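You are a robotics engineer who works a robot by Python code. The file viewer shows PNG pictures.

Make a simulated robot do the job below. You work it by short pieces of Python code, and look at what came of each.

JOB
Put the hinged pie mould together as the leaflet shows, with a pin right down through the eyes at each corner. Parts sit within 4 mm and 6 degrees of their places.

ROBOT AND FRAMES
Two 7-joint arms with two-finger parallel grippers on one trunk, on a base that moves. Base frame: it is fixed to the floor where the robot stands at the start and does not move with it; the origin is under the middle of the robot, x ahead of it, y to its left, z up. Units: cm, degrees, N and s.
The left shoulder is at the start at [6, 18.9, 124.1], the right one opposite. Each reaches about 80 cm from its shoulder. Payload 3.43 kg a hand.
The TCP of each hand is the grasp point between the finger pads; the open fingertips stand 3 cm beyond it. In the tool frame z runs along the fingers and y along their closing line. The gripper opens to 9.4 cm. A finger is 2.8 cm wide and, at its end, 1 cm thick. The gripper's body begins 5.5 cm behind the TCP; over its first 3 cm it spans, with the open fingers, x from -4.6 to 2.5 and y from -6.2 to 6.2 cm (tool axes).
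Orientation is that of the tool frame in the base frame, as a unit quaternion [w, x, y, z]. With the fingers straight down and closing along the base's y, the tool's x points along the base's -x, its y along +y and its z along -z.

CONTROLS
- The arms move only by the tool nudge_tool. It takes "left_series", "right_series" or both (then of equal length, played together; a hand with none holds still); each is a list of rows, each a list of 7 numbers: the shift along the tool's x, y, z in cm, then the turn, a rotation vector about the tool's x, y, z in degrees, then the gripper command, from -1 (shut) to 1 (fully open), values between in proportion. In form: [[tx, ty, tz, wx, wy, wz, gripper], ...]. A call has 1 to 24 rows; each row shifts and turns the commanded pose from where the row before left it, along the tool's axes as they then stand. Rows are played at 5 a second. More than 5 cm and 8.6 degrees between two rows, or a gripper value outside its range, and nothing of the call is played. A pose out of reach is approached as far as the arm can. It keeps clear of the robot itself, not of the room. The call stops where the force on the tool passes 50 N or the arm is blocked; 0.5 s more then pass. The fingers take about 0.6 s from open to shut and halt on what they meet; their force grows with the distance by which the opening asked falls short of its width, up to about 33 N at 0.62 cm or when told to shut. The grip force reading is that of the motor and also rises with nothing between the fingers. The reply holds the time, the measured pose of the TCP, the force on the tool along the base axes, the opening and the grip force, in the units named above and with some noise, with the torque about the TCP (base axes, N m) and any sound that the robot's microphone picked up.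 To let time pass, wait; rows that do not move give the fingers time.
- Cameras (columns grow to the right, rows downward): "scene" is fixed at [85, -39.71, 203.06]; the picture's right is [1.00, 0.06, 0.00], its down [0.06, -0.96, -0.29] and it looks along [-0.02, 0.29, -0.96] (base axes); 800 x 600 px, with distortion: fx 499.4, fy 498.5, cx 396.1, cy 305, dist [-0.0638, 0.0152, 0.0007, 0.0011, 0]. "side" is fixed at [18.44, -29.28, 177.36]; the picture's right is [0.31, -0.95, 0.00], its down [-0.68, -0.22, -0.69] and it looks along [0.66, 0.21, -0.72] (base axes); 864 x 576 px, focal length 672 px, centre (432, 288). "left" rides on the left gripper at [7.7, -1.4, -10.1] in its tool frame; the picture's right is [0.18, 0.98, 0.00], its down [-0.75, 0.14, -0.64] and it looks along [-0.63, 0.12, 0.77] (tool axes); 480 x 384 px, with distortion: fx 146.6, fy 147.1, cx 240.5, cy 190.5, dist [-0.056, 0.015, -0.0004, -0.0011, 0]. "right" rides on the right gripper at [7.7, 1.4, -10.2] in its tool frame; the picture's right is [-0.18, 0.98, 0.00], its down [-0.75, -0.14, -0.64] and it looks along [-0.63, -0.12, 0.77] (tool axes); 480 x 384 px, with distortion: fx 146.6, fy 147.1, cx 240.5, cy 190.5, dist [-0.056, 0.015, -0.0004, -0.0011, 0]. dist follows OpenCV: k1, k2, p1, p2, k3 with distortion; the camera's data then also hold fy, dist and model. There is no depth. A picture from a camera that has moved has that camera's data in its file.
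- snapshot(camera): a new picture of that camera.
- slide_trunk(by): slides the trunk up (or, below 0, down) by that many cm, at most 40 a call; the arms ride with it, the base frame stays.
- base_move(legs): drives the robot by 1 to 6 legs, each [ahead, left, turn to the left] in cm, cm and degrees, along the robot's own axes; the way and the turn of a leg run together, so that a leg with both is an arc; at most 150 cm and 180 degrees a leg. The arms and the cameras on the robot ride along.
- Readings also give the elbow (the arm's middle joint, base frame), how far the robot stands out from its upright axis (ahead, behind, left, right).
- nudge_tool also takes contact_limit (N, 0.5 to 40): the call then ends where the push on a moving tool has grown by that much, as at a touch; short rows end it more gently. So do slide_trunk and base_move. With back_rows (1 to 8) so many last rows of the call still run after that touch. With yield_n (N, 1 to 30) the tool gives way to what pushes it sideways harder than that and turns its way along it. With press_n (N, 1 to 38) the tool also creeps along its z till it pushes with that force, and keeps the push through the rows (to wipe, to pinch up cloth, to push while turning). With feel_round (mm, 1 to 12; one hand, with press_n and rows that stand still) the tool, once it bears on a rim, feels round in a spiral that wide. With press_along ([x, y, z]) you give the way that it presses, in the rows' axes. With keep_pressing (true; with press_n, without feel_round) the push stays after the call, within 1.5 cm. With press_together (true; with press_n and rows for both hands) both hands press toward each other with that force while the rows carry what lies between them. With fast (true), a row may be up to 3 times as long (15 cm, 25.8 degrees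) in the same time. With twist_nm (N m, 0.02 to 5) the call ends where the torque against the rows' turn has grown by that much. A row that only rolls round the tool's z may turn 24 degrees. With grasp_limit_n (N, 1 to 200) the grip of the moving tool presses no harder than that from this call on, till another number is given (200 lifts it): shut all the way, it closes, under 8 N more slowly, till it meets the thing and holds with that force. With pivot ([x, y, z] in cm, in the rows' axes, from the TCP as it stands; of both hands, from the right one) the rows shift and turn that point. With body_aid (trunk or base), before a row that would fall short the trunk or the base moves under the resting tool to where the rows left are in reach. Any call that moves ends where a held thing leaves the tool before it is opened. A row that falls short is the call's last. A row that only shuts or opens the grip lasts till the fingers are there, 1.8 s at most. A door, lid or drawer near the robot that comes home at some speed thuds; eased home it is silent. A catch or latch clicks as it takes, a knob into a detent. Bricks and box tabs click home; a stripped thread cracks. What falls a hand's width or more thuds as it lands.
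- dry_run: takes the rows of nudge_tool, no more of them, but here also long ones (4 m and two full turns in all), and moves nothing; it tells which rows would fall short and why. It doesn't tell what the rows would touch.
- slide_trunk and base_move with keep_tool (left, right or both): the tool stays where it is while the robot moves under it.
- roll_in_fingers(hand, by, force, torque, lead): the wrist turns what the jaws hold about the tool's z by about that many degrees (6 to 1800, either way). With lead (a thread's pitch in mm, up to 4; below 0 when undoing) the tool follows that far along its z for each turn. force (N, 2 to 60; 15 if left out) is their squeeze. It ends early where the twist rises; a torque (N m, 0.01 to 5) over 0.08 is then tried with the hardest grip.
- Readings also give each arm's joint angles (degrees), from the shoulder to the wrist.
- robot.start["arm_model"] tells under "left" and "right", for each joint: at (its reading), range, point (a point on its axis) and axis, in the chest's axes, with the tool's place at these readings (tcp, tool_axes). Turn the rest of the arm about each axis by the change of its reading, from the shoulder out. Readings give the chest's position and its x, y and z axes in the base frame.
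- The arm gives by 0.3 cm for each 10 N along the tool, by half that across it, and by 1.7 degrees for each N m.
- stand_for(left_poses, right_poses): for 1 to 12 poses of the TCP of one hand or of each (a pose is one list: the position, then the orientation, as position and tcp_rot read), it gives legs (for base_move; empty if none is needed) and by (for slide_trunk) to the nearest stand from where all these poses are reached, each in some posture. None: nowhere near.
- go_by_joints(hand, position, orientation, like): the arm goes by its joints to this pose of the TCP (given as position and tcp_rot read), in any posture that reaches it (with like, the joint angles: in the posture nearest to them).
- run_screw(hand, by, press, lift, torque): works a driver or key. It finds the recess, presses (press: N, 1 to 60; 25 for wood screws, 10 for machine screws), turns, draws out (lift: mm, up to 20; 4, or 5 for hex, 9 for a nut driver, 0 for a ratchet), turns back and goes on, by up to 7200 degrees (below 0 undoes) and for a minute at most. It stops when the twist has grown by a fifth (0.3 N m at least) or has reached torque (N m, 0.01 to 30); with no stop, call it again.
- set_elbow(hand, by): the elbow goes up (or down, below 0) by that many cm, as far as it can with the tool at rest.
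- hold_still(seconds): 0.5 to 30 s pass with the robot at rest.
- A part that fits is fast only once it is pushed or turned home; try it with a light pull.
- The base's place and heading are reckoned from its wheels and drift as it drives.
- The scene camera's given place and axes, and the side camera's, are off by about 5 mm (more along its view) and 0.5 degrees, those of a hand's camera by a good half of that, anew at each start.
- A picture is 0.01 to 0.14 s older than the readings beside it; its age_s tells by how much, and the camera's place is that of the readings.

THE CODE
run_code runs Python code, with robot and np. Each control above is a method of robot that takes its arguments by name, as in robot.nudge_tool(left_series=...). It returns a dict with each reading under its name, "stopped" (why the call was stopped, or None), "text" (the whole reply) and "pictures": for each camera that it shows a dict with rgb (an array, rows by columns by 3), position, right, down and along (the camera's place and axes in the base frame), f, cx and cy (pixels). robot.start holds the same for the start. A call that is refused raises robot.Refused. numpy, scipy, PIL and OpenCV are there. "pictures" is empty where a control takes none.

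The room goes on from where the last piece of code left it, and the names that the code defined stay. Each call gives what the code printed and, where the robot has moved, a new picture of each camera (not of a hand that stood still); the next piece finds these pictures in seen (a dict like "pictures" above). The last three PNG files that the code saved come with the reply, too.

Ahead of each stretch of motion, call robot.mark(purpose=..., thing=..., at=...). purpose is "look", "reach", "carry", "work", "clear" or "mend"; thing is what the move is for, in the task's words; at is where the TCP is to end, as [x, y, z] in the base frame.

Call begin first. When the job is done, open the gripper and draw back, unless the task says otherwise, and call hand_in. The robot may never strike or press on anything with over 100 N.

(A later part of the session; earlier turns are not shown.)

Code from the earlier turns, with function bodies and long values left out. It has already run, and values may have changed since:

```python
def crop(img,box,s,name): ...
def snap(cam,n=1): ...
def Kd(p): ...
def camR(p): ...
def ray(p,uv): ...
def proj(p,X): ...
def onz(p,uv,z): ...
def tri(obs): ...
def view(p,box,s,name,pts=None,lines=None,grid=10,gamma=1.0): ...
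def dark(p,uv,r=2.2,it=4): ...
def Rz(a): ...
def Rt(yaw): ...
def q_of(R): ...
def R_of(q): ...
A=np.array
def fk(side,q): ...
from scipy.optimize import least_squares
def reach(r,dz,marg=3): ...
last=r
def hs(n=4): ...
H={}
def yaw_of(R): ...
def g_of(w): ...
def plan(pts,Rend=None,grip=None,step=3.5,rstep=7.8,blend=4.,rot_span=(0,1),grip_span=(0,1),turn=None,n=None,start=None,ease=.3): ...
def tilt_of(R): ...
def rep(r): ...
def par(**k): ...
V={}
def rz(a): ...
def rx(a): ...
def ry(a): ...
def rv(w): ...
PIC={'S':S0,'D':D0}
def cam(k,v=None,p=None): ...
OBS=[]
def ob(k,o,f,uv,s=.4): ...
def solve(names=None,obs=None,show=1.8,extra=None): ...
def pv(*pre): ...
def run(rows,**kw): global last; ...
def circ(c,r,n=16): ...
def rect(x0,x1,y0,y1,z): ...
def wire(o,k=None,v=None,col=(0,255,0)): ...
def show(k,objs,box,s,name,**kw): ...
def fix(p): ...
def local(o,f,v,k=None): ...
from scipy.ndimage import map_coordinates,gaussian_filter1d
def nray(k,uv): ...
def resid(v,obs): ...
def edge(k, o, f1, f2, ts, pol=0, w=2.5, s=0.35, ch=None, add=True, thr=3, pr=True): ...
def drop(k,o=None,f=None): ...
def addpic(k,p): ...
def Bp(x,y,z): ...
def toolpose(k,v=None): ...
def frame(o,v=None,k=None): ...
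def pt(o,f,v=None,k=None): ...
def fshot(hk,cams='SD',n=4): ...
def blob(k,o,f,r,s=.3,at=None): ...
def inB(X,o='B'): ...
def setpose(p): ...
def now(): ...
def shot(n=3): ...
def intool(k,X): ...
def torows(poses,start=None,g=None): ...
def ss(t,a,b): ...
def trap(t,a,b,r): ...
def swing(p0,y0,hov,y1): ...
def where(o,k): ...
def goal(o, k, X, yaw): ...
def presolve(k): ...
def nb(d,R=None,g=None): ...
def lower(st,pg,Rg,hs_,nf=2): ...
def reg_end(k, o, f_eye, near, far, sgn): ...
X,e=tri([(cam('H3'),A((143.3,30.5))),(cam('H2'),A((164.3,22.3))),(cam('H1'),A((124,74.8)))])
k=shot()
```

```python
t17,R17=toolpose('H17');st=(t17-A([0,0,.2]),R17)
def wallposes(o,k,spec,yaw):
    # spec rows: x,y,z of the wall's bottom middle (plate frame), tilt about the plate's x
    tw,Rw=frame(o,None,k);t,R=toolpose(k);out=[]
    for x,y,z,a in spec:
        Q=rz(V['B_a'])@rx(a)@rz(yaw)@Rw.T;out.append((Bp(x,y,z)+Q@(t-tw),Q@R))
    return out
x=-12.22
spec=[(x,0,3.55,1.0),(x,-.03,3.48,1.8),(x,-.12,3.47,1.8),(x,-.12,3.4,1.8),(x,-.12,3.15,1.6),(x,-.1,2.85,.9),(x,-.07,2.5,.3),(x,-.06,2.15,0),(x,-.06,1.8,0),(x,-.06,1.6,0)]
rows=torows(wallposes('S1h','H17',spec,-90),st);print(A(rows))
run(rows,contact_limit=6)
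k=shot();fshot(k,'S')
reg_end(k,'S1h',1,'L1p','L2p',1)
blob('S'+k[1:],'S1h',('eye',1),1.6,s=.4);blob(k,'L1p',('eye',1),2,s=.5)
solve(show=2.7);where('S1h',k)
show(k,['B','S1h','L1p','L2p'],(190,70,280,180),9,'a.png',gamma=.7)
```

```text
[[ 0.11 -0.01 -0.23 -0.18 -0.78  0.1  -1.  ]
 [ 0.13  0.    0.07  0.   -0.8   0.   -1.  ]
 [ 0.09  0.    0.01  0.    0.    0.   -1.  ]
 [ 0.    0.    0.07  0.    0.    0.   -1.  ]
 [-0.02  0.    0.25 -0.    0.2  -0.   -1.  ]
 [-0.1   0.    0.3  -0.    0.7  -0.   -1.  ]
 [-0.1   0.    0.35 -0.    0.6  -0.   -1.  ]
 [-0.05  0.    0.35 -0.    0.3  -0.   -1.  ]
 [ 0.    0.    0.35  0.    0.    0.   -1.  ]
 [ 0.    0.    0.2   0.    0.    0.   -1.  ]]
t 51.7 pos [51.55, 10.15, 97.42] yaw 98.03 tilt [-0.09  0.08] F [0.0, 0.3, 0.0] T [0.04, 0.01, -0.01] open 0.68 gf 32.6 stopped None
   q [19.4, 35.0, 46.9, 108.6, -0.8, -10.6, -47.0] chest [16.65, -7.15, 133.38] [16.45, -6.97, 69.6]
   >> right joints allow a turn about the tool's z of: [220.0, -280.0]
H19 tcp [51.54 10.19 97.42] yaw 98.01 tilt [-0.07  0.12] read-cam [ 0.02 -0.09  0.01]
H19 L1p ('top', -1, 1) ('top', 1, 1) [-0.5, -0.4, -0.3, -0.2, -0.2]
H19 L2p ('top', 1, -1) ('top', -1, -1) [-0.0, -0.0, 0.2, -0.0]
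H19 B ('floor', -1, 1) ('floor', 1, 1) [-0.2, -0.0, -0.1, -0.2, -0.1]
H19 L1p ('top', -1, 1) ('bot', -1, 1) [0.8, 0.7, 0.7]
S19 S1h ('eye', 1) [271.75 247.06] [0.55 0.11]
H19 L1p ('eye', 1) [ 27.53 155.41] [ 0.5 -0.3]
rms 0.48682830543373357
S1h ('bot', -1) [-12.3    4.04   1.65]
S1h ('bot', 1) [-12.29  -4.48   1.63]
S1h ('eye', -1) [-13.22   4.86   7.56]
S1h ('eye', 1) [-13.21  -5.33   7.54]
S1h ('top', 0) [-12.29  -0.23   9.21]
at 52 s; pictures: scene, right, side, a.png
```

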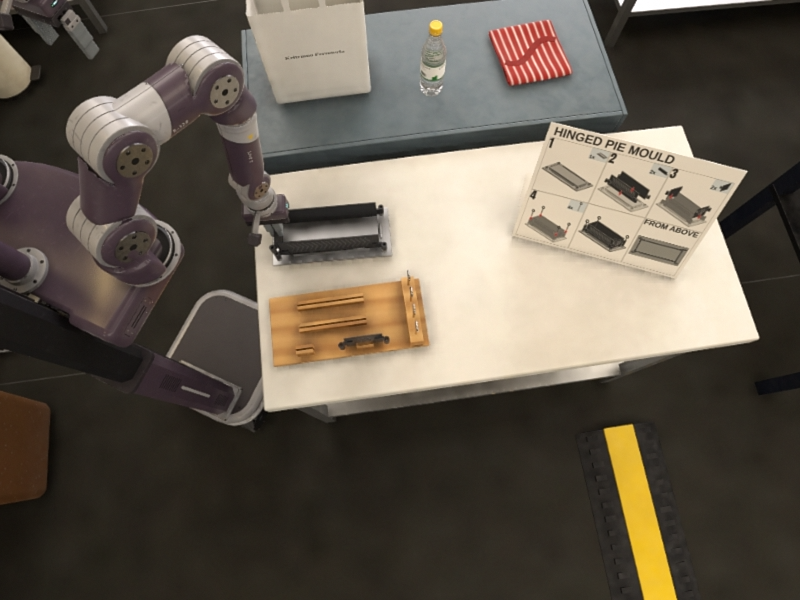

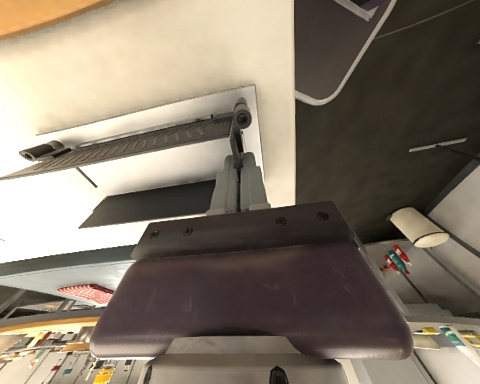

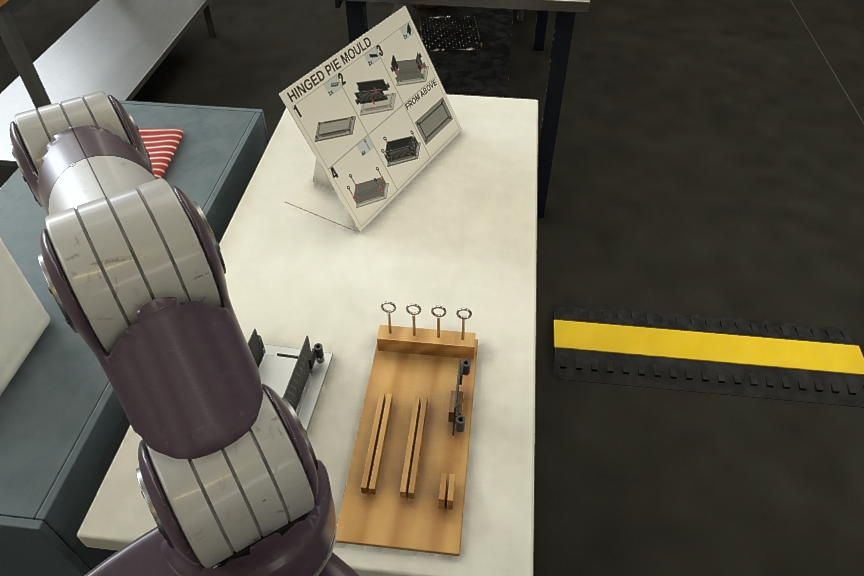

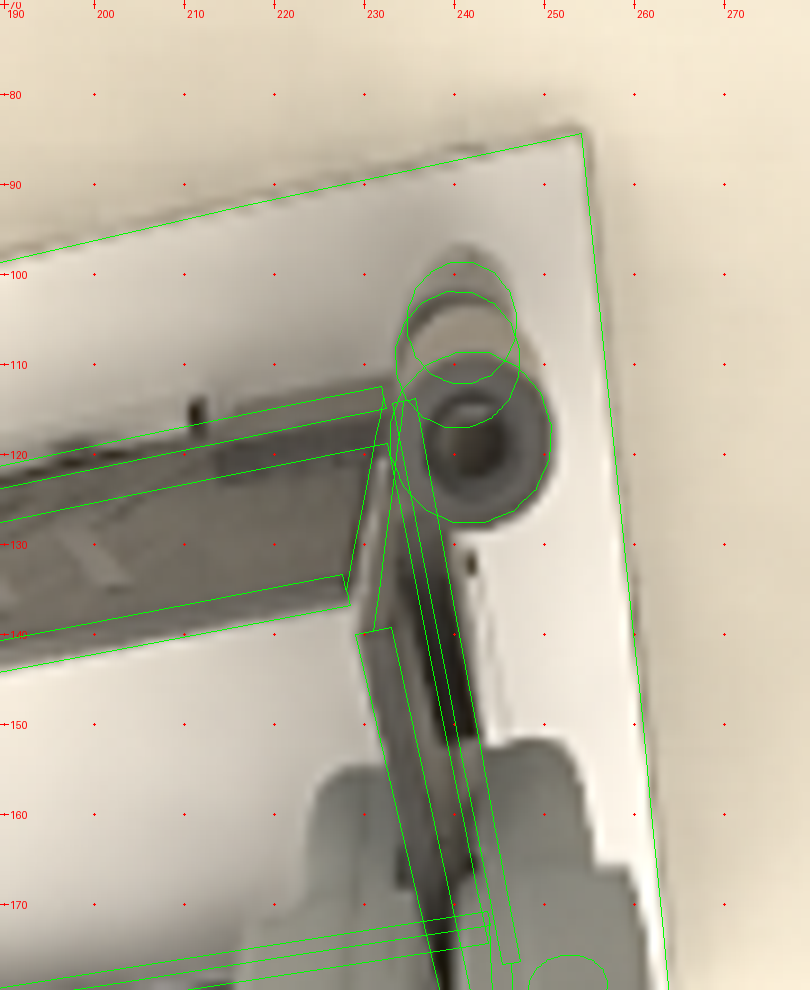

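```python
def shift(k0,k1,c,r=5):
    g0=PIC[k0]['rgbf'].mean(2);g1=PIC[k1]['rgbf'].mean(2);yy,xx=np.mgrid[-r:r+1,-r:r+1];xx=xx+round(c[0]);yy=yy+round(c[1]);a=g0[yy,xx].ravel()
    def f(x):
        b=map_coordinates(g1,[yy+x[1],xx+x[0]],order=3).ravel();M=np.c_[b,np.ones_like(b),(xx-c[0]).ravel(),(yy-c[1]).ravel()];return M@np.linalg.lstsq(M,a,rcond=None)[0]-a
    s=least_squares(f,[.01,.01],diff_step=None,x_scale=1);return s.x,round(float(np.std(s.fun)),1)
fshot('H19','D')
for nm,c in [('plate NR',(272,264)),('plate FR',(391,255)),('L1 far eye',(384,244)),('L2 far eye',(380,206)),('L1 top near',(292,241)),('L2 top near',(296,208)),('boss NR',(278,260))]: print(nm,*shift('S17','S19',c,3))
print(shift('D9','D19',(317,346),5),shift('D9','D19',(331,353),4))
view(PIC['S19'],(255,225,305,275),20,'a.png',gamma=.6)
view(H[19],(205,85,270,150),16,'b.png',gamma=.55)
```

```text
plate NR [ 0.01 -0.06] 0.8
plate FR [-0.01  0.01] 0.5
L1 far eye [0.01 0.03] 1.3
L2 far eye [ 0.01 -0.02] 1.2
L1 top near [0.3  0.02] 2.5
L2 top near [-0.16  0.01] 0.6
boss NR [-0.02 -0.03] 1.1
(array([-0., -0.]), 1.5) (array([-0.02,  0.05]), 1.5)
at 52 s; pictures: a.png, b.png
```

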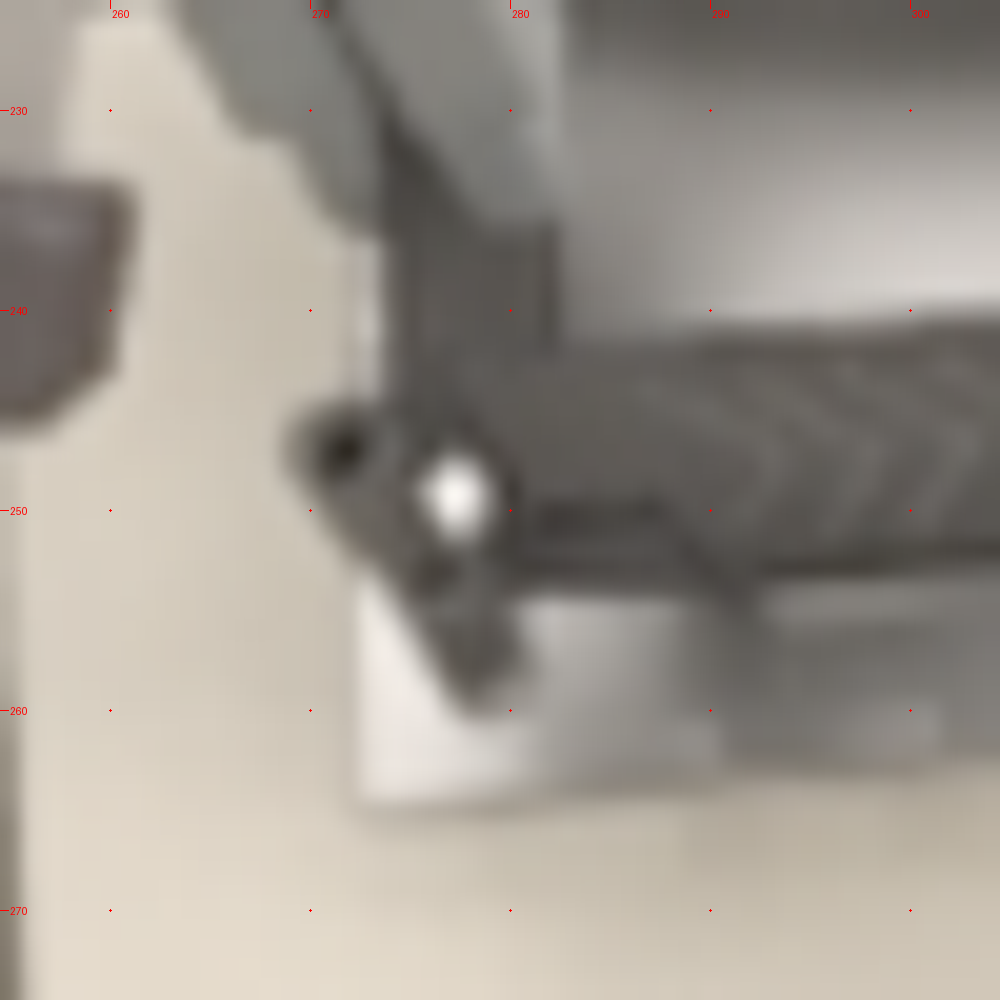

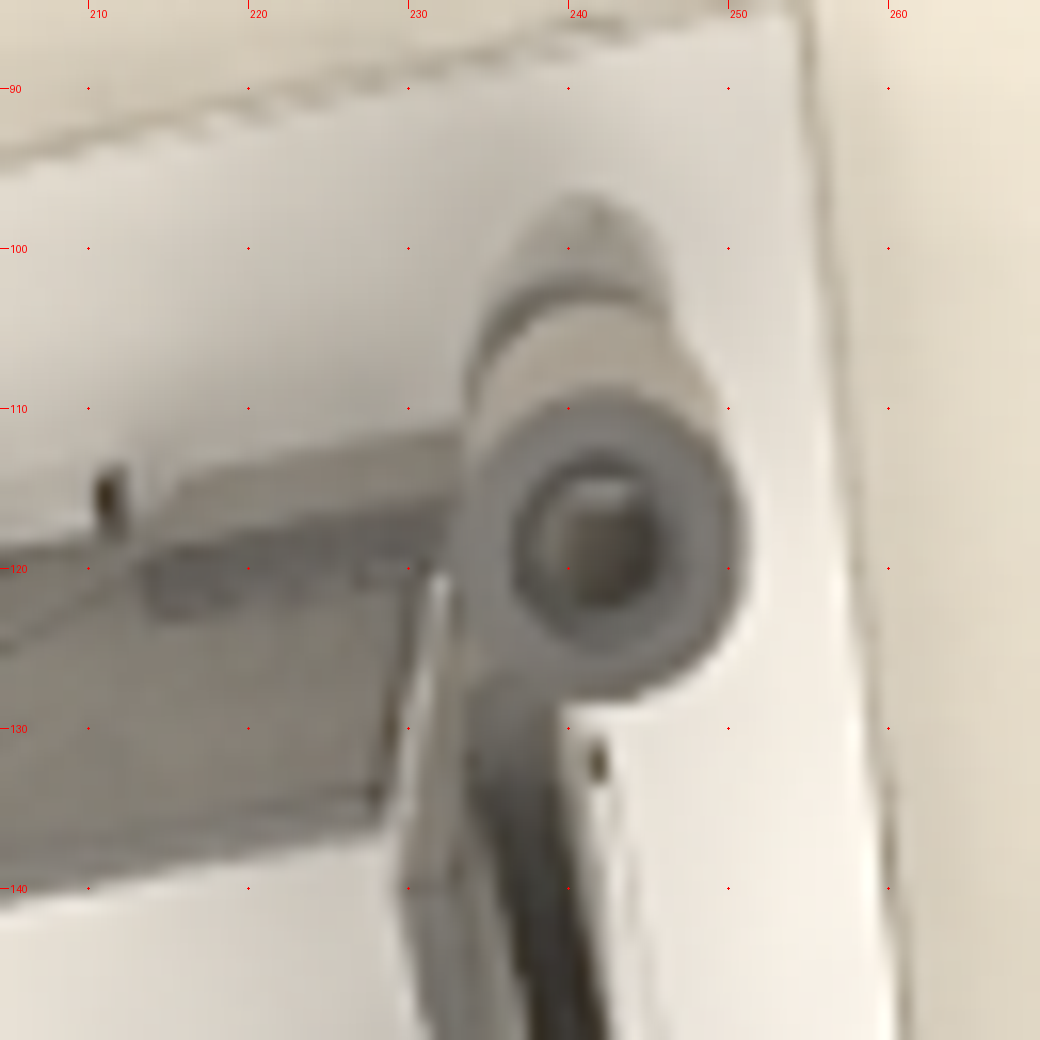

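```python
c=cam('H19');zb=V['B_z']
for nm,uv,z in [('up top outer',(241.7,108.9),1.63+6.05),('up top inner',(242,128.4),1.63+6.05),('up bot outer',(241,102.9),1.63+3.7),('low top outer',(240.8,101.4),3.65),('boss outer z0',(240.8,96.5),0),('boss outer z1.2',(240.8,96.5),1.2),('up left',(232.9,118.5),7.68),('up right',(251.2,118.5),7.68),('wall top end',(230.8,140),1.63+7.57)]: print(nm,inB(onz(c,uv,zb+z)))
c=cam('H15')
for nm,uv,z in [('low top outer',(238.7,94.3),3.65),('low left',(232.5,101.5),3.65),('low right',(245.3,101.5),3.65),('boss',(239,90.3),0)]: print(nm,inB(onz(c,uv,zb+z)))
c=cam('H13')
for nm,uv,z in [('S2 top end',(206.8,32.8),7.57),('S2 eye',(230.8,52.5),6.05),('strap end',(218,45.3),5.9)]: print(nm,inB(onz(c,uv,V['K_z']+z),'S2'))
pv('S1h','SL','EY','WH','Z');where('L1p',None);where('L2p',None)
```

```text
up top outer [-13.32  -6.     7.68]
up top inner [-13.11  -4.65   7.68]
up bot outer [-13.29  -6.01   5.33]
low top outer [-13.26  -5.87   3.65]
boss outer z0 [-13.26  -5.82   0.  ]
boss outer z1.2 [-13.28  -5.97   1.2 ]
up left [-12.57  -5.47   7.68]
up right [-13.9   -5.23   7.68]
wall top end [-12.26  -4.47   9.2 ]
low top outer [-13.2   -5.8    3.65]
low left [-12.44  -5.27   3.65]
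low right [-13.76  -5.04   3.65]
boss [-13.2  -5.8   0. ]
S2 top end [-4.3   0.02  7.57]
S2 eye [-5.08 -0.93  6.06]
strap end [-4.63 -0.25  5.9 ]
EY=5.09(0.01)  SL=4.26(0.02)  WH=7.57(0.03)  ZE=3.54(0.03)  ZS=5.91(0.03)  S1h_x=0.22(0.04)  S1h_y=-0.02(0.04)  S1h_z=-7.39(0.06)  S1h_a=180.00(0.28)  S1h_l=-0.04(0.31)  S1h_p=-0.02(0.32)
L1p ('bot', -1) [-11.91  -4.22   0.  ]
L1p ('bot', 1) [12.   -4.22  0.  ]
L1p ('eye', -1) [-13.08  -5.16   3.53]
L1p ('eye', 1) [13.17 -5.16  3.53]
L1p ('top', 0) [ 0.05 -4.3   7.57]
L2p ('bot', -1) [11.97  4.18  0.  ]
L2p ('bot', 1) [-11.94   4.19   0.  ]
L2p ('eye', -1) [13.14  5.09  3.54]
L2p ('eye', 1) [-13.12   5.09   3.54]
L2p ('top', 0) [0.01 4.19 7.57]
at 52 s; pictures: none, as the robot has not moved
```

```python
run([nb((.04,.07,-.1)),nb((.04,.06,-.2))]+[nb((0,0,-.35))]*3+[nb((0,0,-.25)),nb((0,0,-.2)),nb((0,0,-.2))],contact_limit=5)
k=shot();fshot(k,'S')
reg_end(k,'S1h',1,'L1p','L2p',1)
blob('S'+k[1:],'S1h',('eye',1),1.6,s=.4);blob(k,'L1p',('eye',1),2,s=.5)
solve(show=2.7);where('S1h',k)
show(k,['B','S1h','L1p','L2p'],(205,85,270,150),16,'a.png',gamma=.55)
view(PIC['S'+k[1:]],(255,225,305,275),16,'b.png',gamma=.6)
```

```text
t 53.8 pos [51.54, 10.49, 95.7] yaw 98.03 tilt [-0.09  0.08] F [0.4, 0.3, 0.5] T [-0.03, -0.03, 0.03] open 0.68 gf 33.5 stopped stopped in row 8 (right hand): the force on the tool changed by as much as was asked; the commanded pose now lies on the row's line, as far along as the tool got
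   q [19.2, 38.2, 47.6, 105.9, -0.6, -11.7, -47.0] chest [16.66, -7.15, 133.38] [16.45, -6.97, 69.6]
   >> right joints allow a turn about the tool's z of: [220.0, -120.0]
   >> stopped in row 8 (right hand): the force on the tool changed by as much as was asked; the commanded pose now lies on the row's line, as far along as the tool got
H20 tcp [51.57 10.4  95.71] yaw 98.01 tilt [-0.08  0.11] read-cam [-0.06  0.18 -0.02]
H20 L1p ('top', -1, 1) ('top', 1, 1) [0.4, 0.5, 0.3, 0.6, 0.5]
H20 L2p ('top', 1, -1) ('top', -1, -1) [None, -1.7, -0.2, -0.3]
H20 B ('floor', -1, 1) ('floor', 1, 1) [-0.0, 0.2, 0.2, 0.1, -0.0]
H20 L1p ('top', -1, 1) ('bot', -1, 1) [0.7, 0.5, 0.4]
S20 S1h ('eye', 1) [273.27 249.26] [0.03 0.19]
Traceback (most recent call last):
  File "code46", line 5, in <module>
    blob('S'+k[1:],'S1h',('eye',1),1.6,s=.4);blob(k,'L1p',('eye',1),2,s=.5)
                                             ~~~~^^^^^^^^^^^^^^^^^^^^^^^^^^
  File "code20", line 22, in blob
    q=proj(cam(k),pt(o,f,None,k));d=dark(PIC[k],q if at is None else at,r);print(k,o,f,d,d-q);ob(k,o,f,d,s)
                                    ~~~~^^^^^^^^^^^^^^^^^^^^^^^^^^^^^^^^^^
  File "code3", line 9, in dark
    sub=cv2.resize(g[y0:y0+21,x0:x0+21],None,fx=8,fy=8,interpolation=cv2.INTER_CUBIC)
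cv2.error: OpenCV(4.12.0) /io/opencv/modules/imgproc/src/resize.cpp:4208: error: (-215:Assertion failed) !ssize.empty() in function 'resize'
at 54 s; pictures: scene, right, side
```

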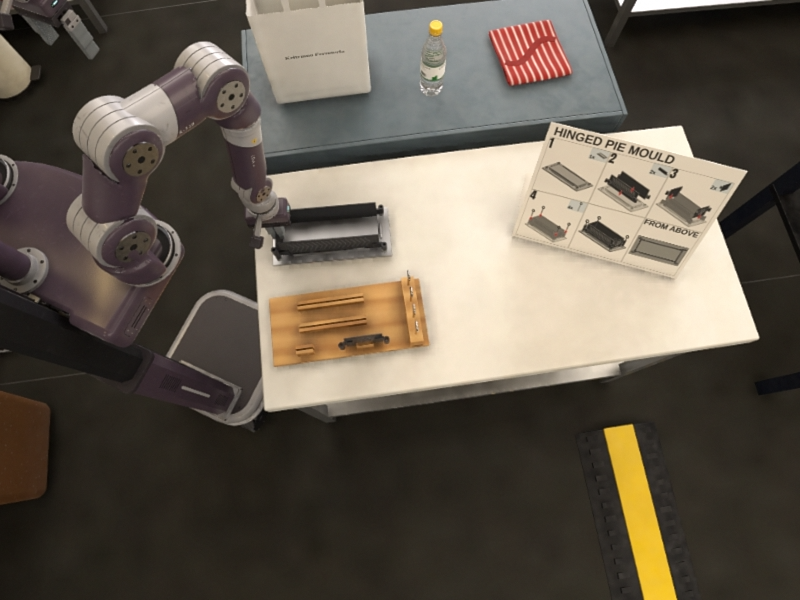

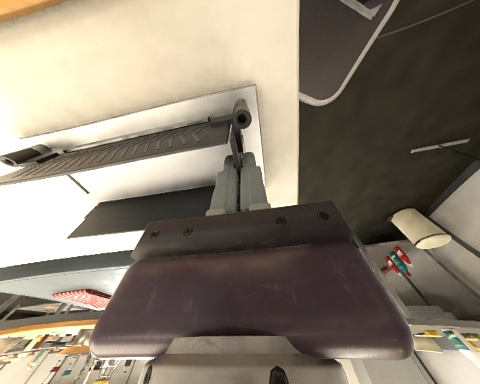

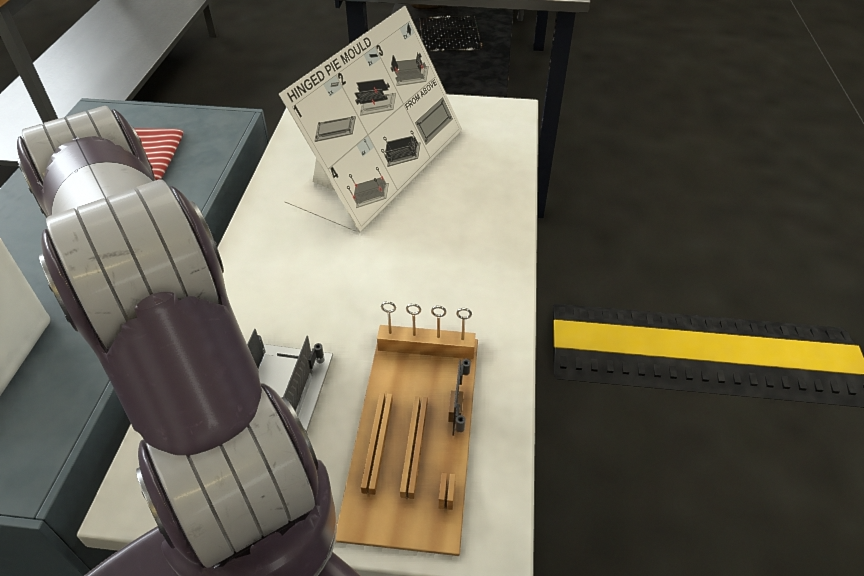

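```python
def clean(th=3.2): OBS[:]=[o for o,e in zip(OBS,resid(V,OBS)) if np.abs(e).max()/o[4]<th]
presolve('H20');clean();solve(show=2.7);where('S1h',k)
show(k,['B','S1h','L1p','L2p'],(205,85,270,150),16,'a.png',gamma=.55)
view(PIC['S'+k[1:]],(255,225,305,275),16,'b.png',gamma=.6)
for nm,c in [('plate NR',(272,264)),('L2 far eye',(380,206)),('L1 top near',(296,241)),('L2 top near',(300,208))]: print(nm,*shift('S12','S20',c,3))
```

```text
rms 0.6068945074545905
   ('H20', 'L2p', ('line', ('top', 1, -1), ('top', -1, -1))) [1.62 0.  ]
rms 0.4815929515943655
S1h ('bot', -1) [-12.28   4.18  -0.03]
S1h ('bot', 1) [-12.28  -4.34  -0.05]
S1h ('eye', -1) [-13.21   5.01   5.88]
S1h ('eye', 1) [-13.2   -5.18   5.86]
S1h ('top', 0) [-12.27  -0.09   7.53]
plate NR [ 0.05 -0.08] 1.2
L2 far eye [ 0.01 -0.01] 1.3
L1 top near [ 1.46 -0.23] 4.9
L2 top near [-0.24 -0.01] 0.9
at 54 s; pictures: a.png, b.png
```

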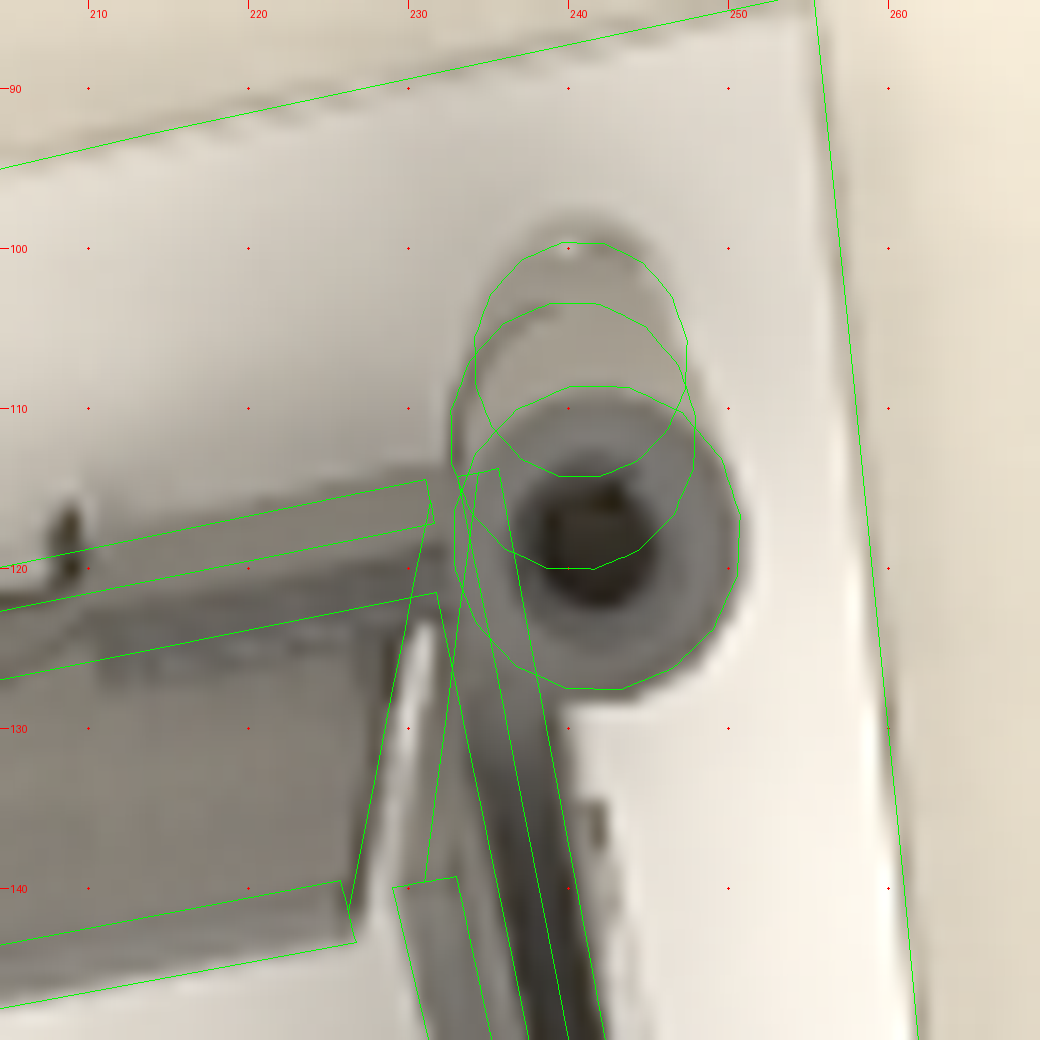

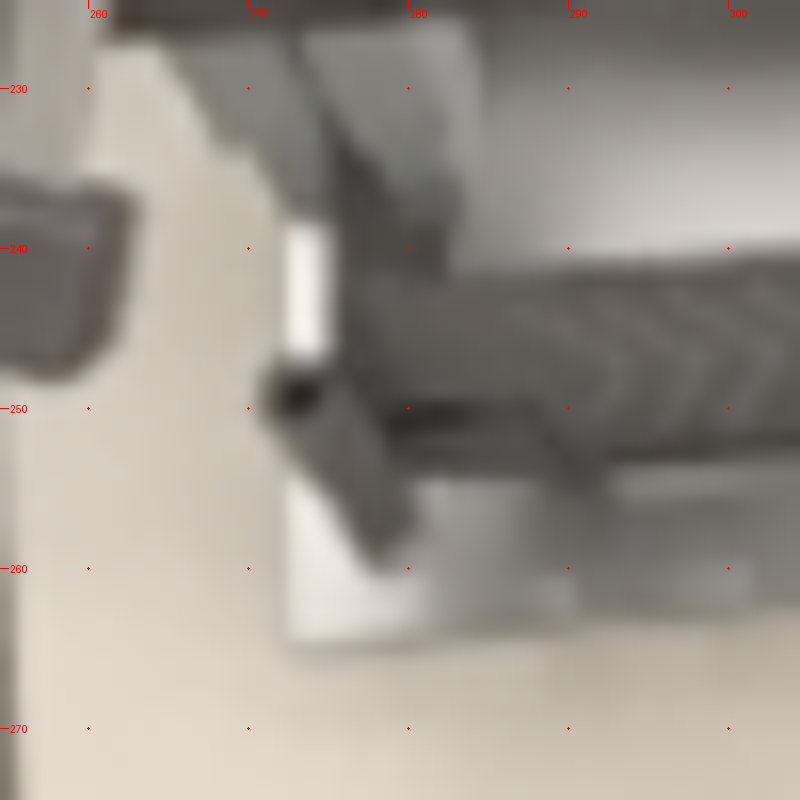

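```python
run([nb((.11,.03,.02))])
k=shot();fshot(k,'S')
reg_end(k,'S1h',1,'L1p','L2p',1)
blob('S'+k[1:],'S1h',('eye',1),1.6,s=.4)
presolve(k);clean();solve(show=2.7);where('S1h',k)
view(PIC[k],(205,85,270,150),16,'a.png',gamma=.55)
```

```text
t 54.3 pos [51.71, 10.35, 95.83] yaw 97.95 tilt [-0.24 -0.1 ] F [-0.8, 0.5, -1.4] T [-0.04, 0.02, 0.02] open 0.68 gf 33.0 stopped None
   q [19.4, 38.3, 47.4, 105.6, -0.9, -11.3, -47.0] chest [16.65, -7.15, 133.38] [16.45, -6.97, 69.6]
   >> right joints allow a turn about the tool's z of: [220.0, -120.0]
H21 tcp [51.75 10.36 95.88] yaw 97.94 tilt [-0.19 -0.06] read-cam [-0.08 -0.02 -0.11]
H21 L1p ('top', -1, 1) ('top', 1, 1) [-0.2, -0.1, -0.1, -2.3, -0.4]
H21 L2p ('top', 1, -1) ('top', -1, -1) [None, None, 0.4, 0.1]
H21 B ('floor', -1, 1) ('floor', 1, 1) [-0.1, 0.2, 0.1, -0.1, -0.2]
H21 L1p ('top', -1, 1) ('bot', -1, 1) [-0.1, -0.2, -0.3]
S21 S1h ('eye', 1) [273.79 249.  ] [0.06 0.03]
rms 1.0530579418205435
   ('H21', 'L1p', ('line', ('top', -1, 1), ('top', 1, 1))) [1.96 0.  ]
rms 0.4767863245529403
S1h ('bot', -1) [-12.17   4.15   0.09]
S1h ('bot', 1) [-12.16  -4.37   0.1 ]
S1h ('eye', -1) [-13.07   4.99   6.  ]
S1h ('eye', 1) [-13.07  -5.2    6.01]
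S1h ('top', 0) [-12.13  -0.11   7.67]
at 54 s; pictures: scene, side, a.png
```

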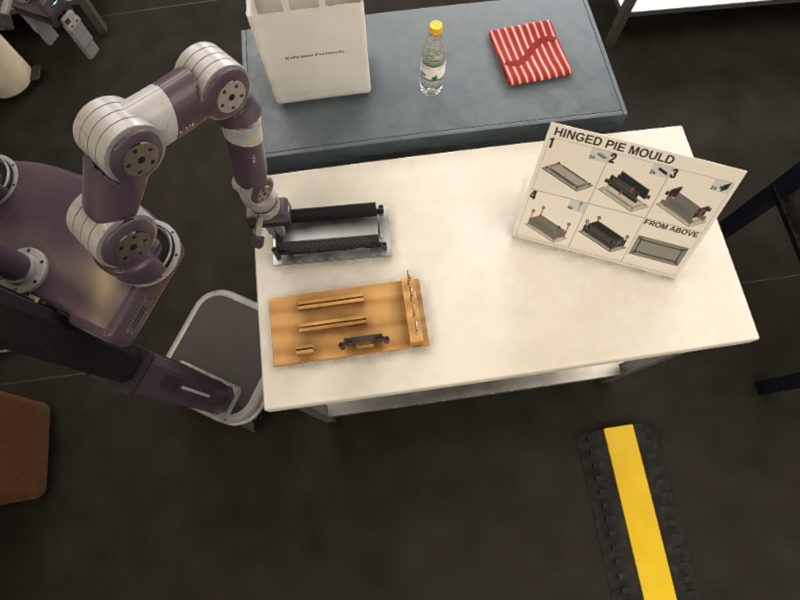

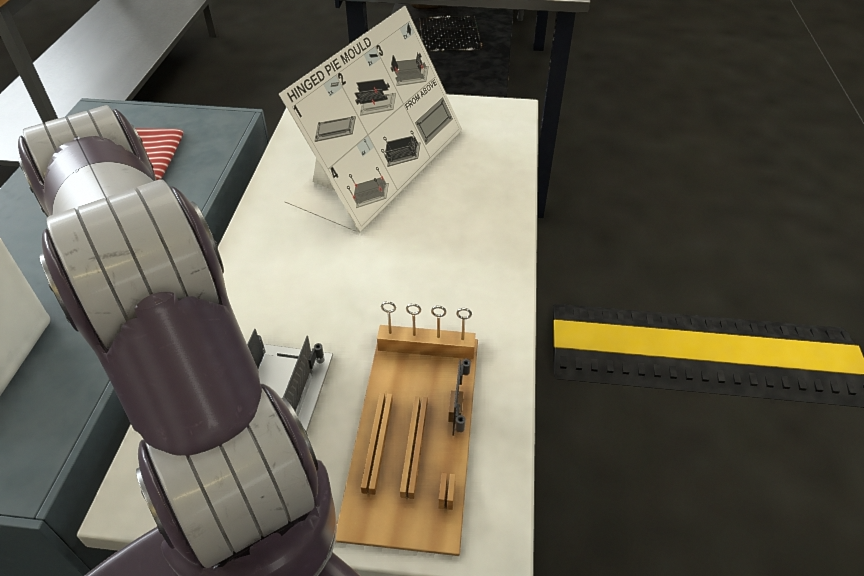

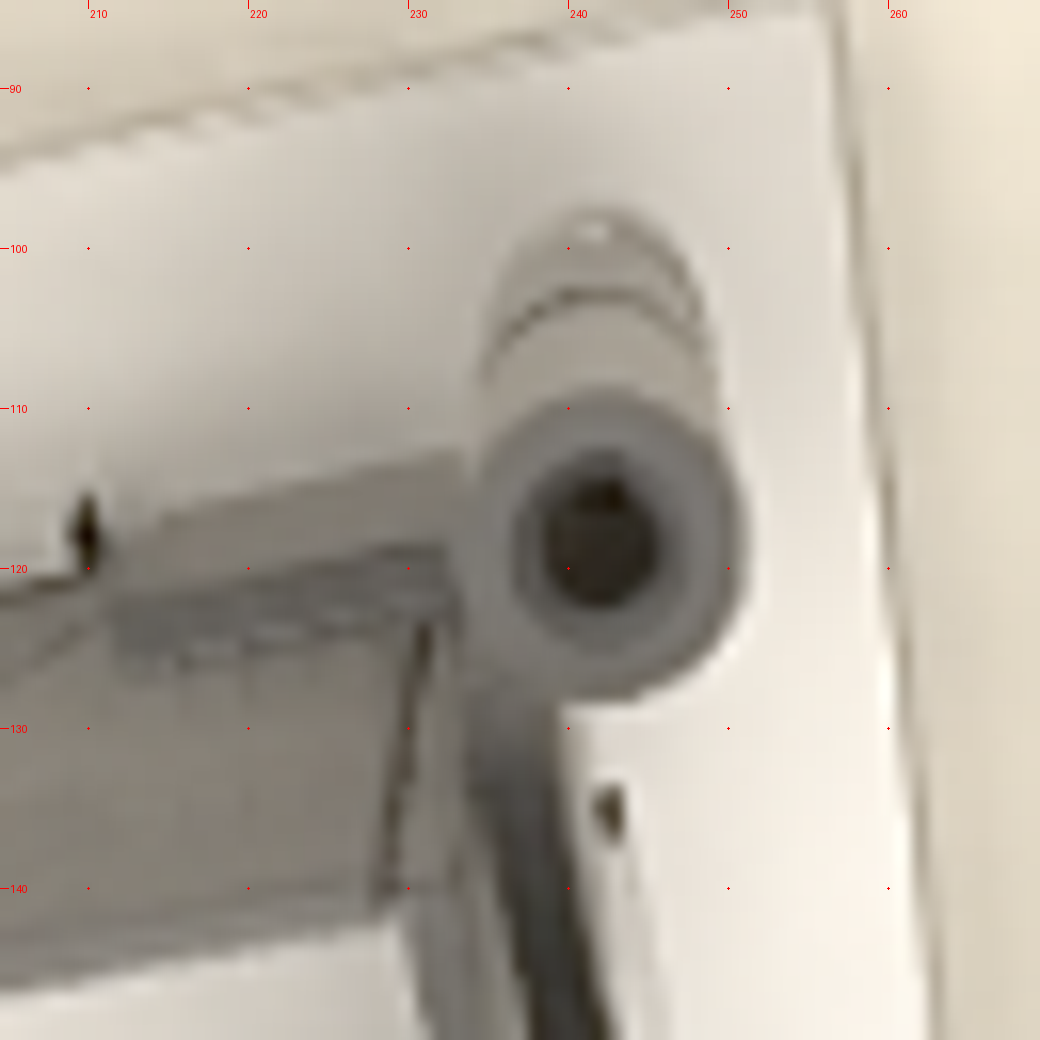

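```python
p,R=now()
robot.mark(purpose='clear',thing='first end wall',at=[float(x) for x in p+A([0,0,.2])])
run([nb((0,.02,-.08)),nb((0,0,0),g=g_of(1.4)),nb((0,0,.3),g=g_of(3.2))])
k=shot();krel=k
t=Bp(-12.17,-.09,0);par(S1p_x=(t[0],.1),S1p_y=(t[1],.1),S1p_a=(V['B_a']-90,.6),S1p_l=(0,3))
view(PIC[k],(195,85,285,220),9,'a.png',gamma=.55)
g4=pt('S2',('top',0))-A([0,0,.2]);print(g4)
robot.mark(purpose='reach',thing='second end wall',at=[float(x) for x in g4])
p,R=now()
rows=plan([p+A([0,0,7]),g4+A([0,0,7]),g4],Rt(V['S2_a']),step=3.0,blend=3.4,rot_span=(.13,.85),start=(p,R));print(len(rows))
run(rows)
k=shot();fshot(k)
for f in [('top',-1),('top',0),('top',1),('bot',0)]: print(f,intool(k,pt('S2',f)))
show(k,['K','L1p','S2'],(100,0,480,240),4.2,'b.png',gamma=.7)
show('S'+k[1:],['L2p','L1p','S1p'],(262,190,402,275),10,'c.png',gamma=.6)
```

```text
t 55.7 pos [51.88, 10.53, 96.08] yaw 98.03 tilt [-0.31 -0.18] F [-0.5, 0.5, -1.3] T [0.0, 0.0, -0.01] open 3.19 gf 0.2 stopped None
   q [19.3, 38.0, 47.1, 105.8, -0.6, -10.8, -47.2] chest [16.65, -7.15, 133.38] [16.45, -6.97, 69.6]
   >> right joints allow a turn about the tool's z of: [220.0, -120.0]
H22 tcp [51.81 10.5  96.06] yaw 97.97 tilt [-0.23 -0.16] read-cam [0.13 0.07 0.05]
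[ 74.46 -15.11  95.94]
18
t 59.8 pos [74.3, -15.19, 95.83] yaw 11.25 tilt [-0.01  0.11] F [-0.8, 0.2, -0.3] T [-0.02, -0.01, 0.01] open 3.19 gf 0.0 stopped None
   q [80.3, 49.0, 35.0, 81.0, 0.7, 14.9, -22.4] chest [16.77, -7.25, 133.09] [16.45, -6.97, 69.6]
   >> right joints allow a turn about the tool's z of: [190.0, -150.0]
H23 tcp [ 74.31 -15.23  95.87] yaw 11.17 tilt [0.04 0.12] read-cam [-0.03  0.09 -0.07]
('top', -1) [-4.09  0.09  0.27]
('top', 0) [0.16 0.1  0.27]
('top', 1) [4.42 0.1  0.27]
('bot', 0) [ 0.16  0.14 -7.3 ]
at 60 s; pictures: scene, right, side, a.png, b.png, c.png
```

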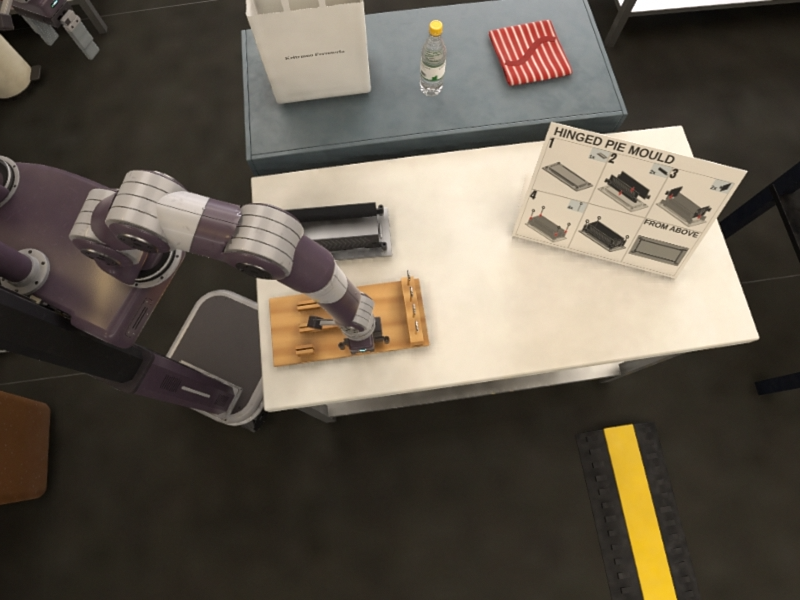

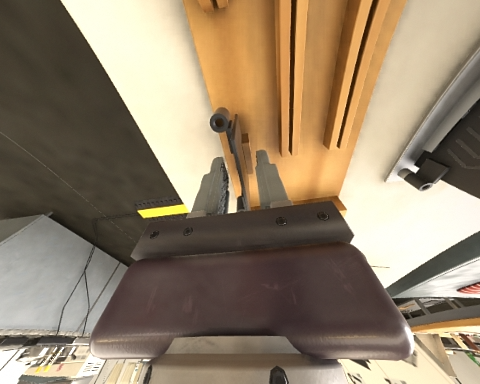

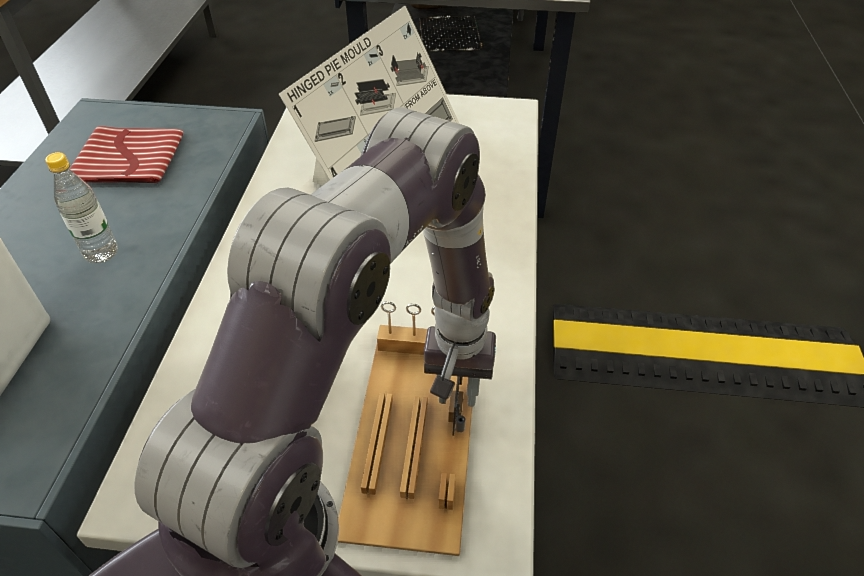

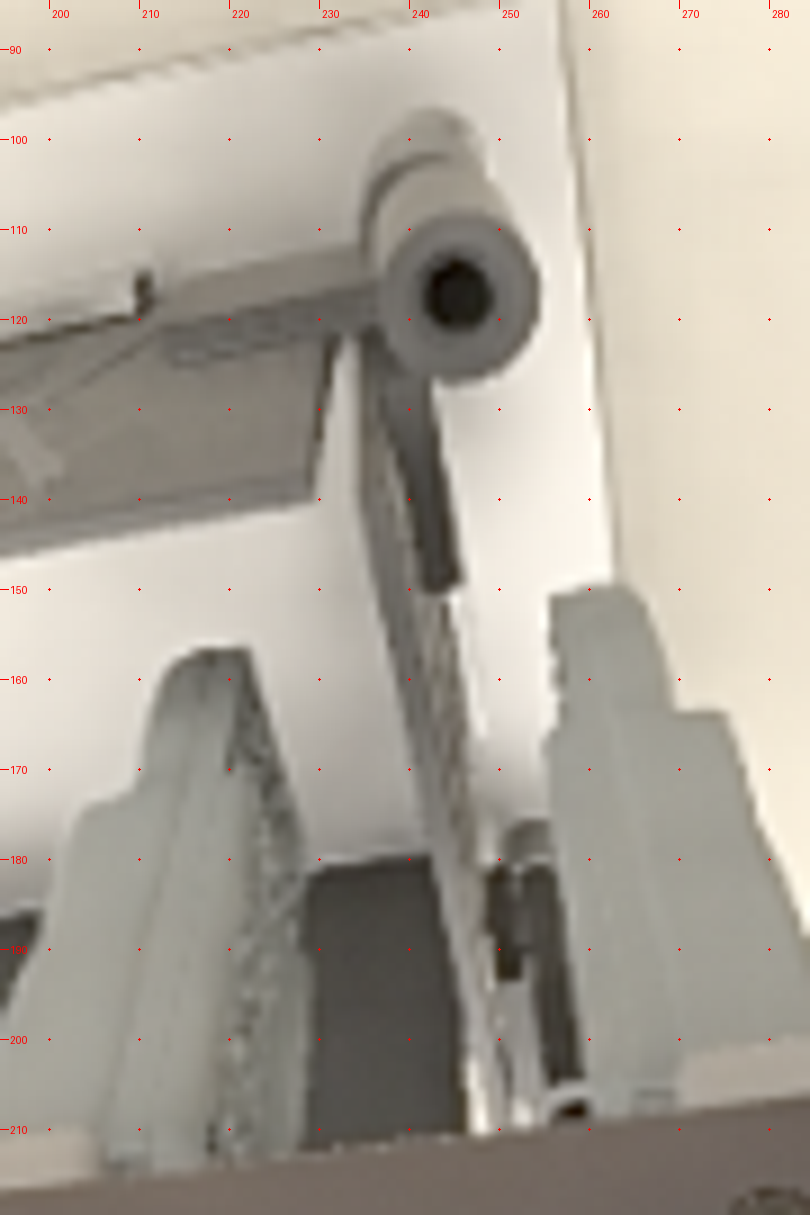

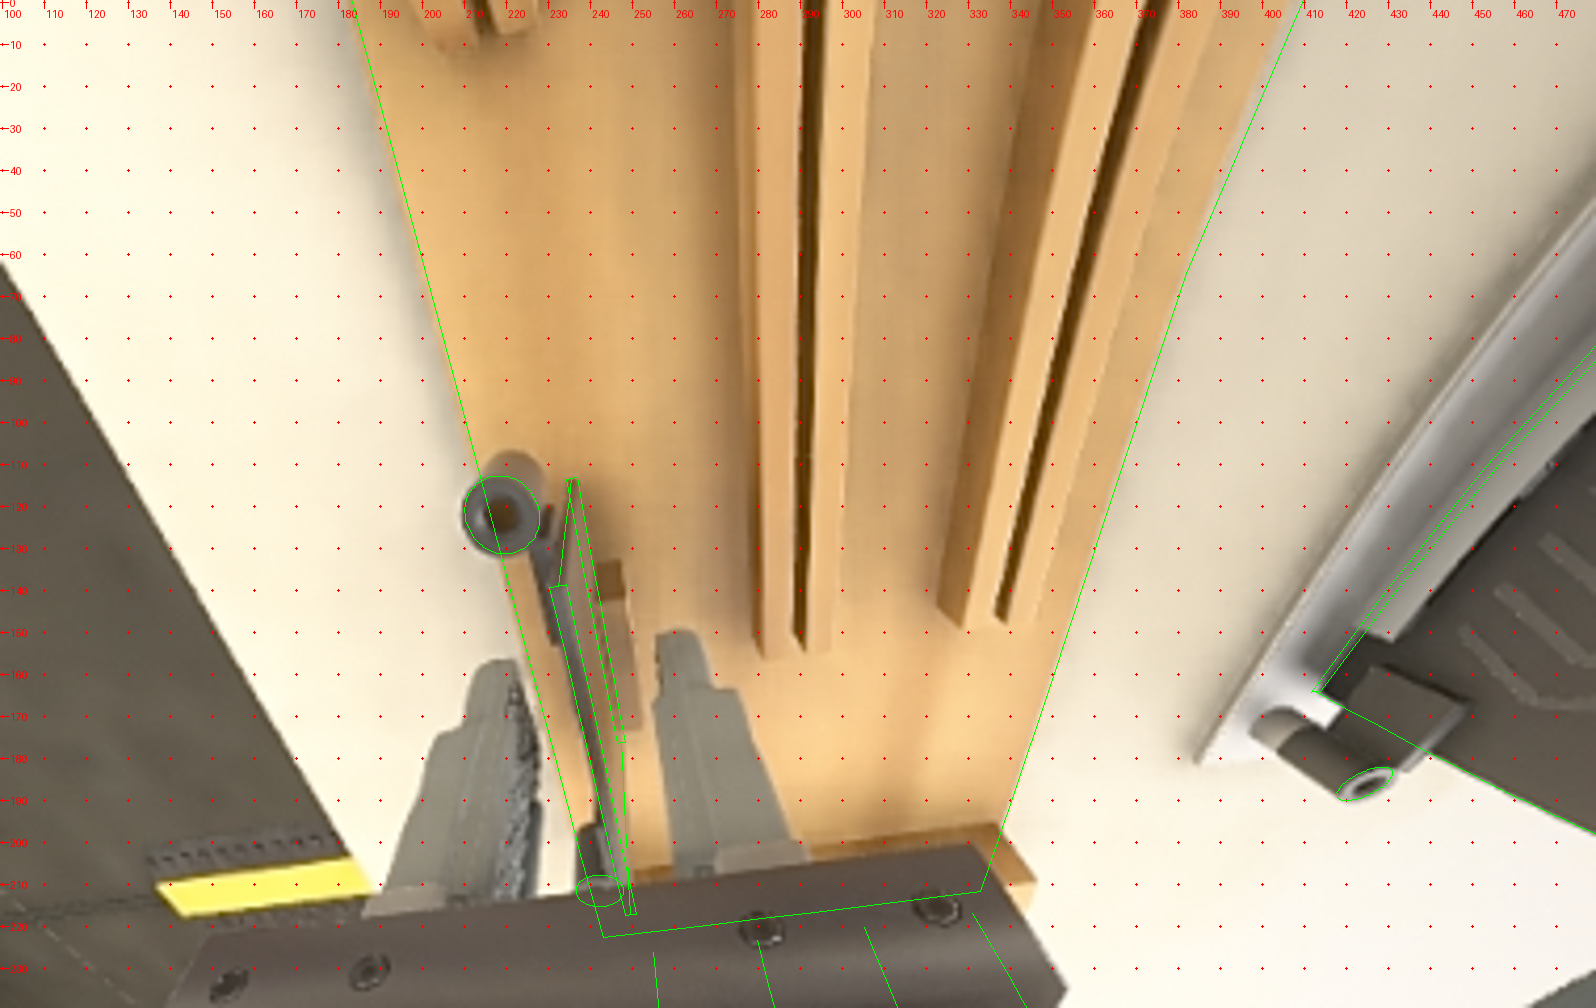

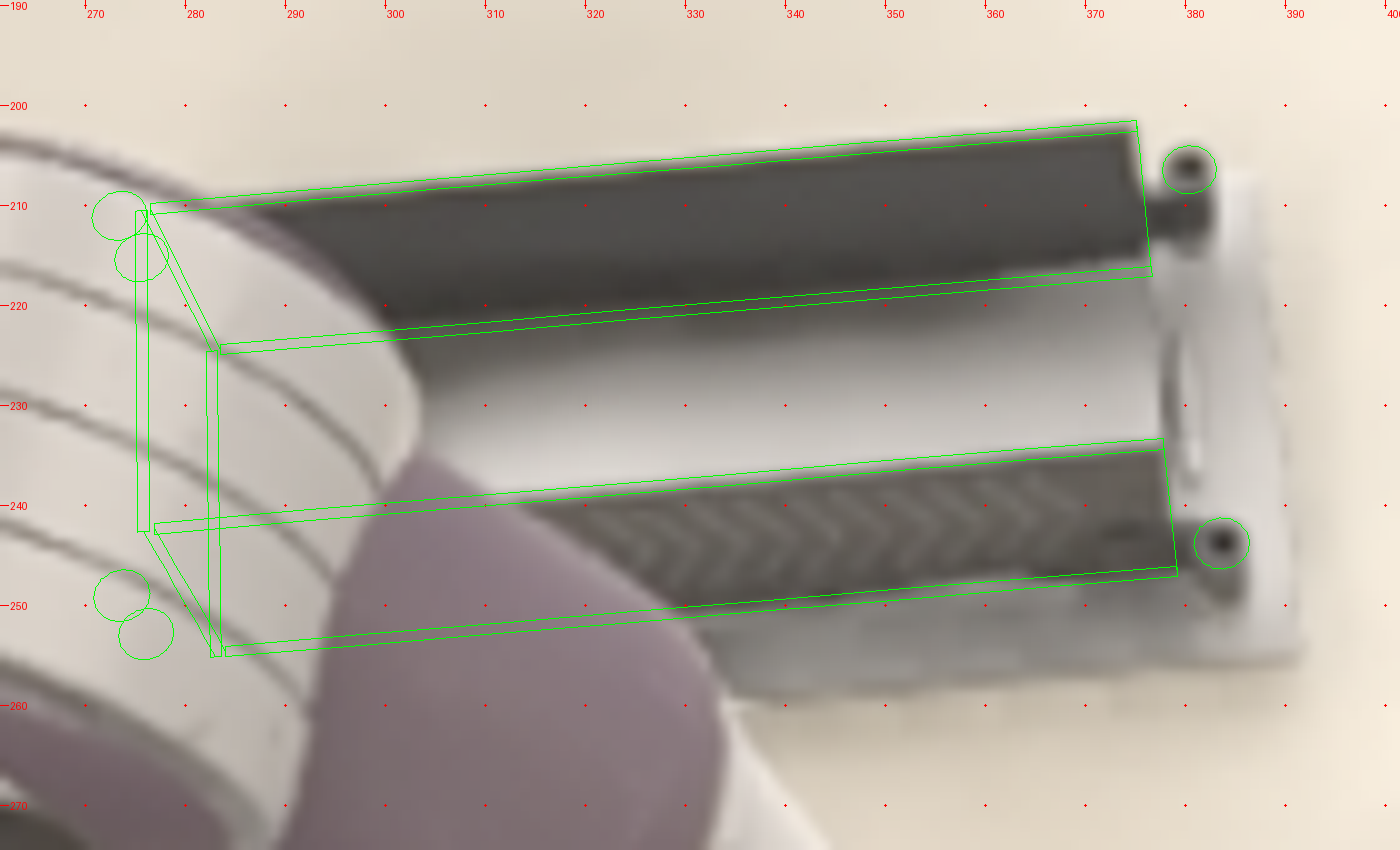

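```python
ob('H22','S1p',('eye',1),(245.5,117.3),.3);ob('H22','S1p',('eye',-1),(258.6,208),.6)
ob('H22','L1p',('top',-1,1),(229.3,140.4),.5);ob('H22','S1p',('top',1,1),(234.2,139),.7);ob('H22','B',('plate',-1,-1),(256.7,82.9),1)
edge('H22','L1p',('top',-1,1),('top',1,1),[.05,.2,.4],1);edge('H22','B',('floor',-1,1),('floor',1,1),[.2,.4,.6,.8,.95],-1,s=.5)
ob('H22','S1p',('line',('top',1,1),('top',-1,1)),(241.3,172),.5)
ob('H23','S2',('eye',-1),(218.6,121.8),.4);blob('H23','L1p',('eye',1),2,s=.5)
edge('H23','S2',('top',-1,-1),('top',1,-1),[.3,.45,.6],-1,ch=(1,0,0))
solve(show=2.7);where('S1p',None)
for f in [('top',-1),('top',0),('top',1),('bot',0)]: print(f,intool('H23',pt('S2',f)))
show('H23',['S2'],(195,95,275,220),10,'a.png',gamma=.6)
```

```text
H22 L1p ('top', -1, 1) ('top', 1, 1) [0.4, 0.4, 0.3]
H22 B ('floor', -1, 1) ('floor', 1, 1) [None, 0.4, 0.1, -0.0, 0.1]
H23 L1p ('eye', 1) [424.64 186.81] [0.36 0.56]
H23 S2 ('top', -1, -1) ('top', 1, -1) [-0.6, -0.4, -1.8]
rms 0.4821613710252015
   ('H23', 'S2', ('line', ('top', -1, -1), ('top', 1, -1))) [1.13 0.  ]
S1p ('bot', -1) [-12.17   4.28   0.  ]
S1p ('bot', 1) [-12.18  -4.24   0.  ]
S1p ('eye', -1) [-13.28   5.12   5.88]
S1p ('eye', 1) [-13.29  -5.07   5.88]
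S1p ('top', 0) [-12.41   0.02   7.57]
('top', -1) [-4.13  0.06  0.3 ]
('top', 0) [0.13 0.05 0.3 ]
('top', 1) [4.38 0.03 0.29]
('bot', 0) [ 0.12  0.1  -7.28]
at 60 s; pictures: a.png
```

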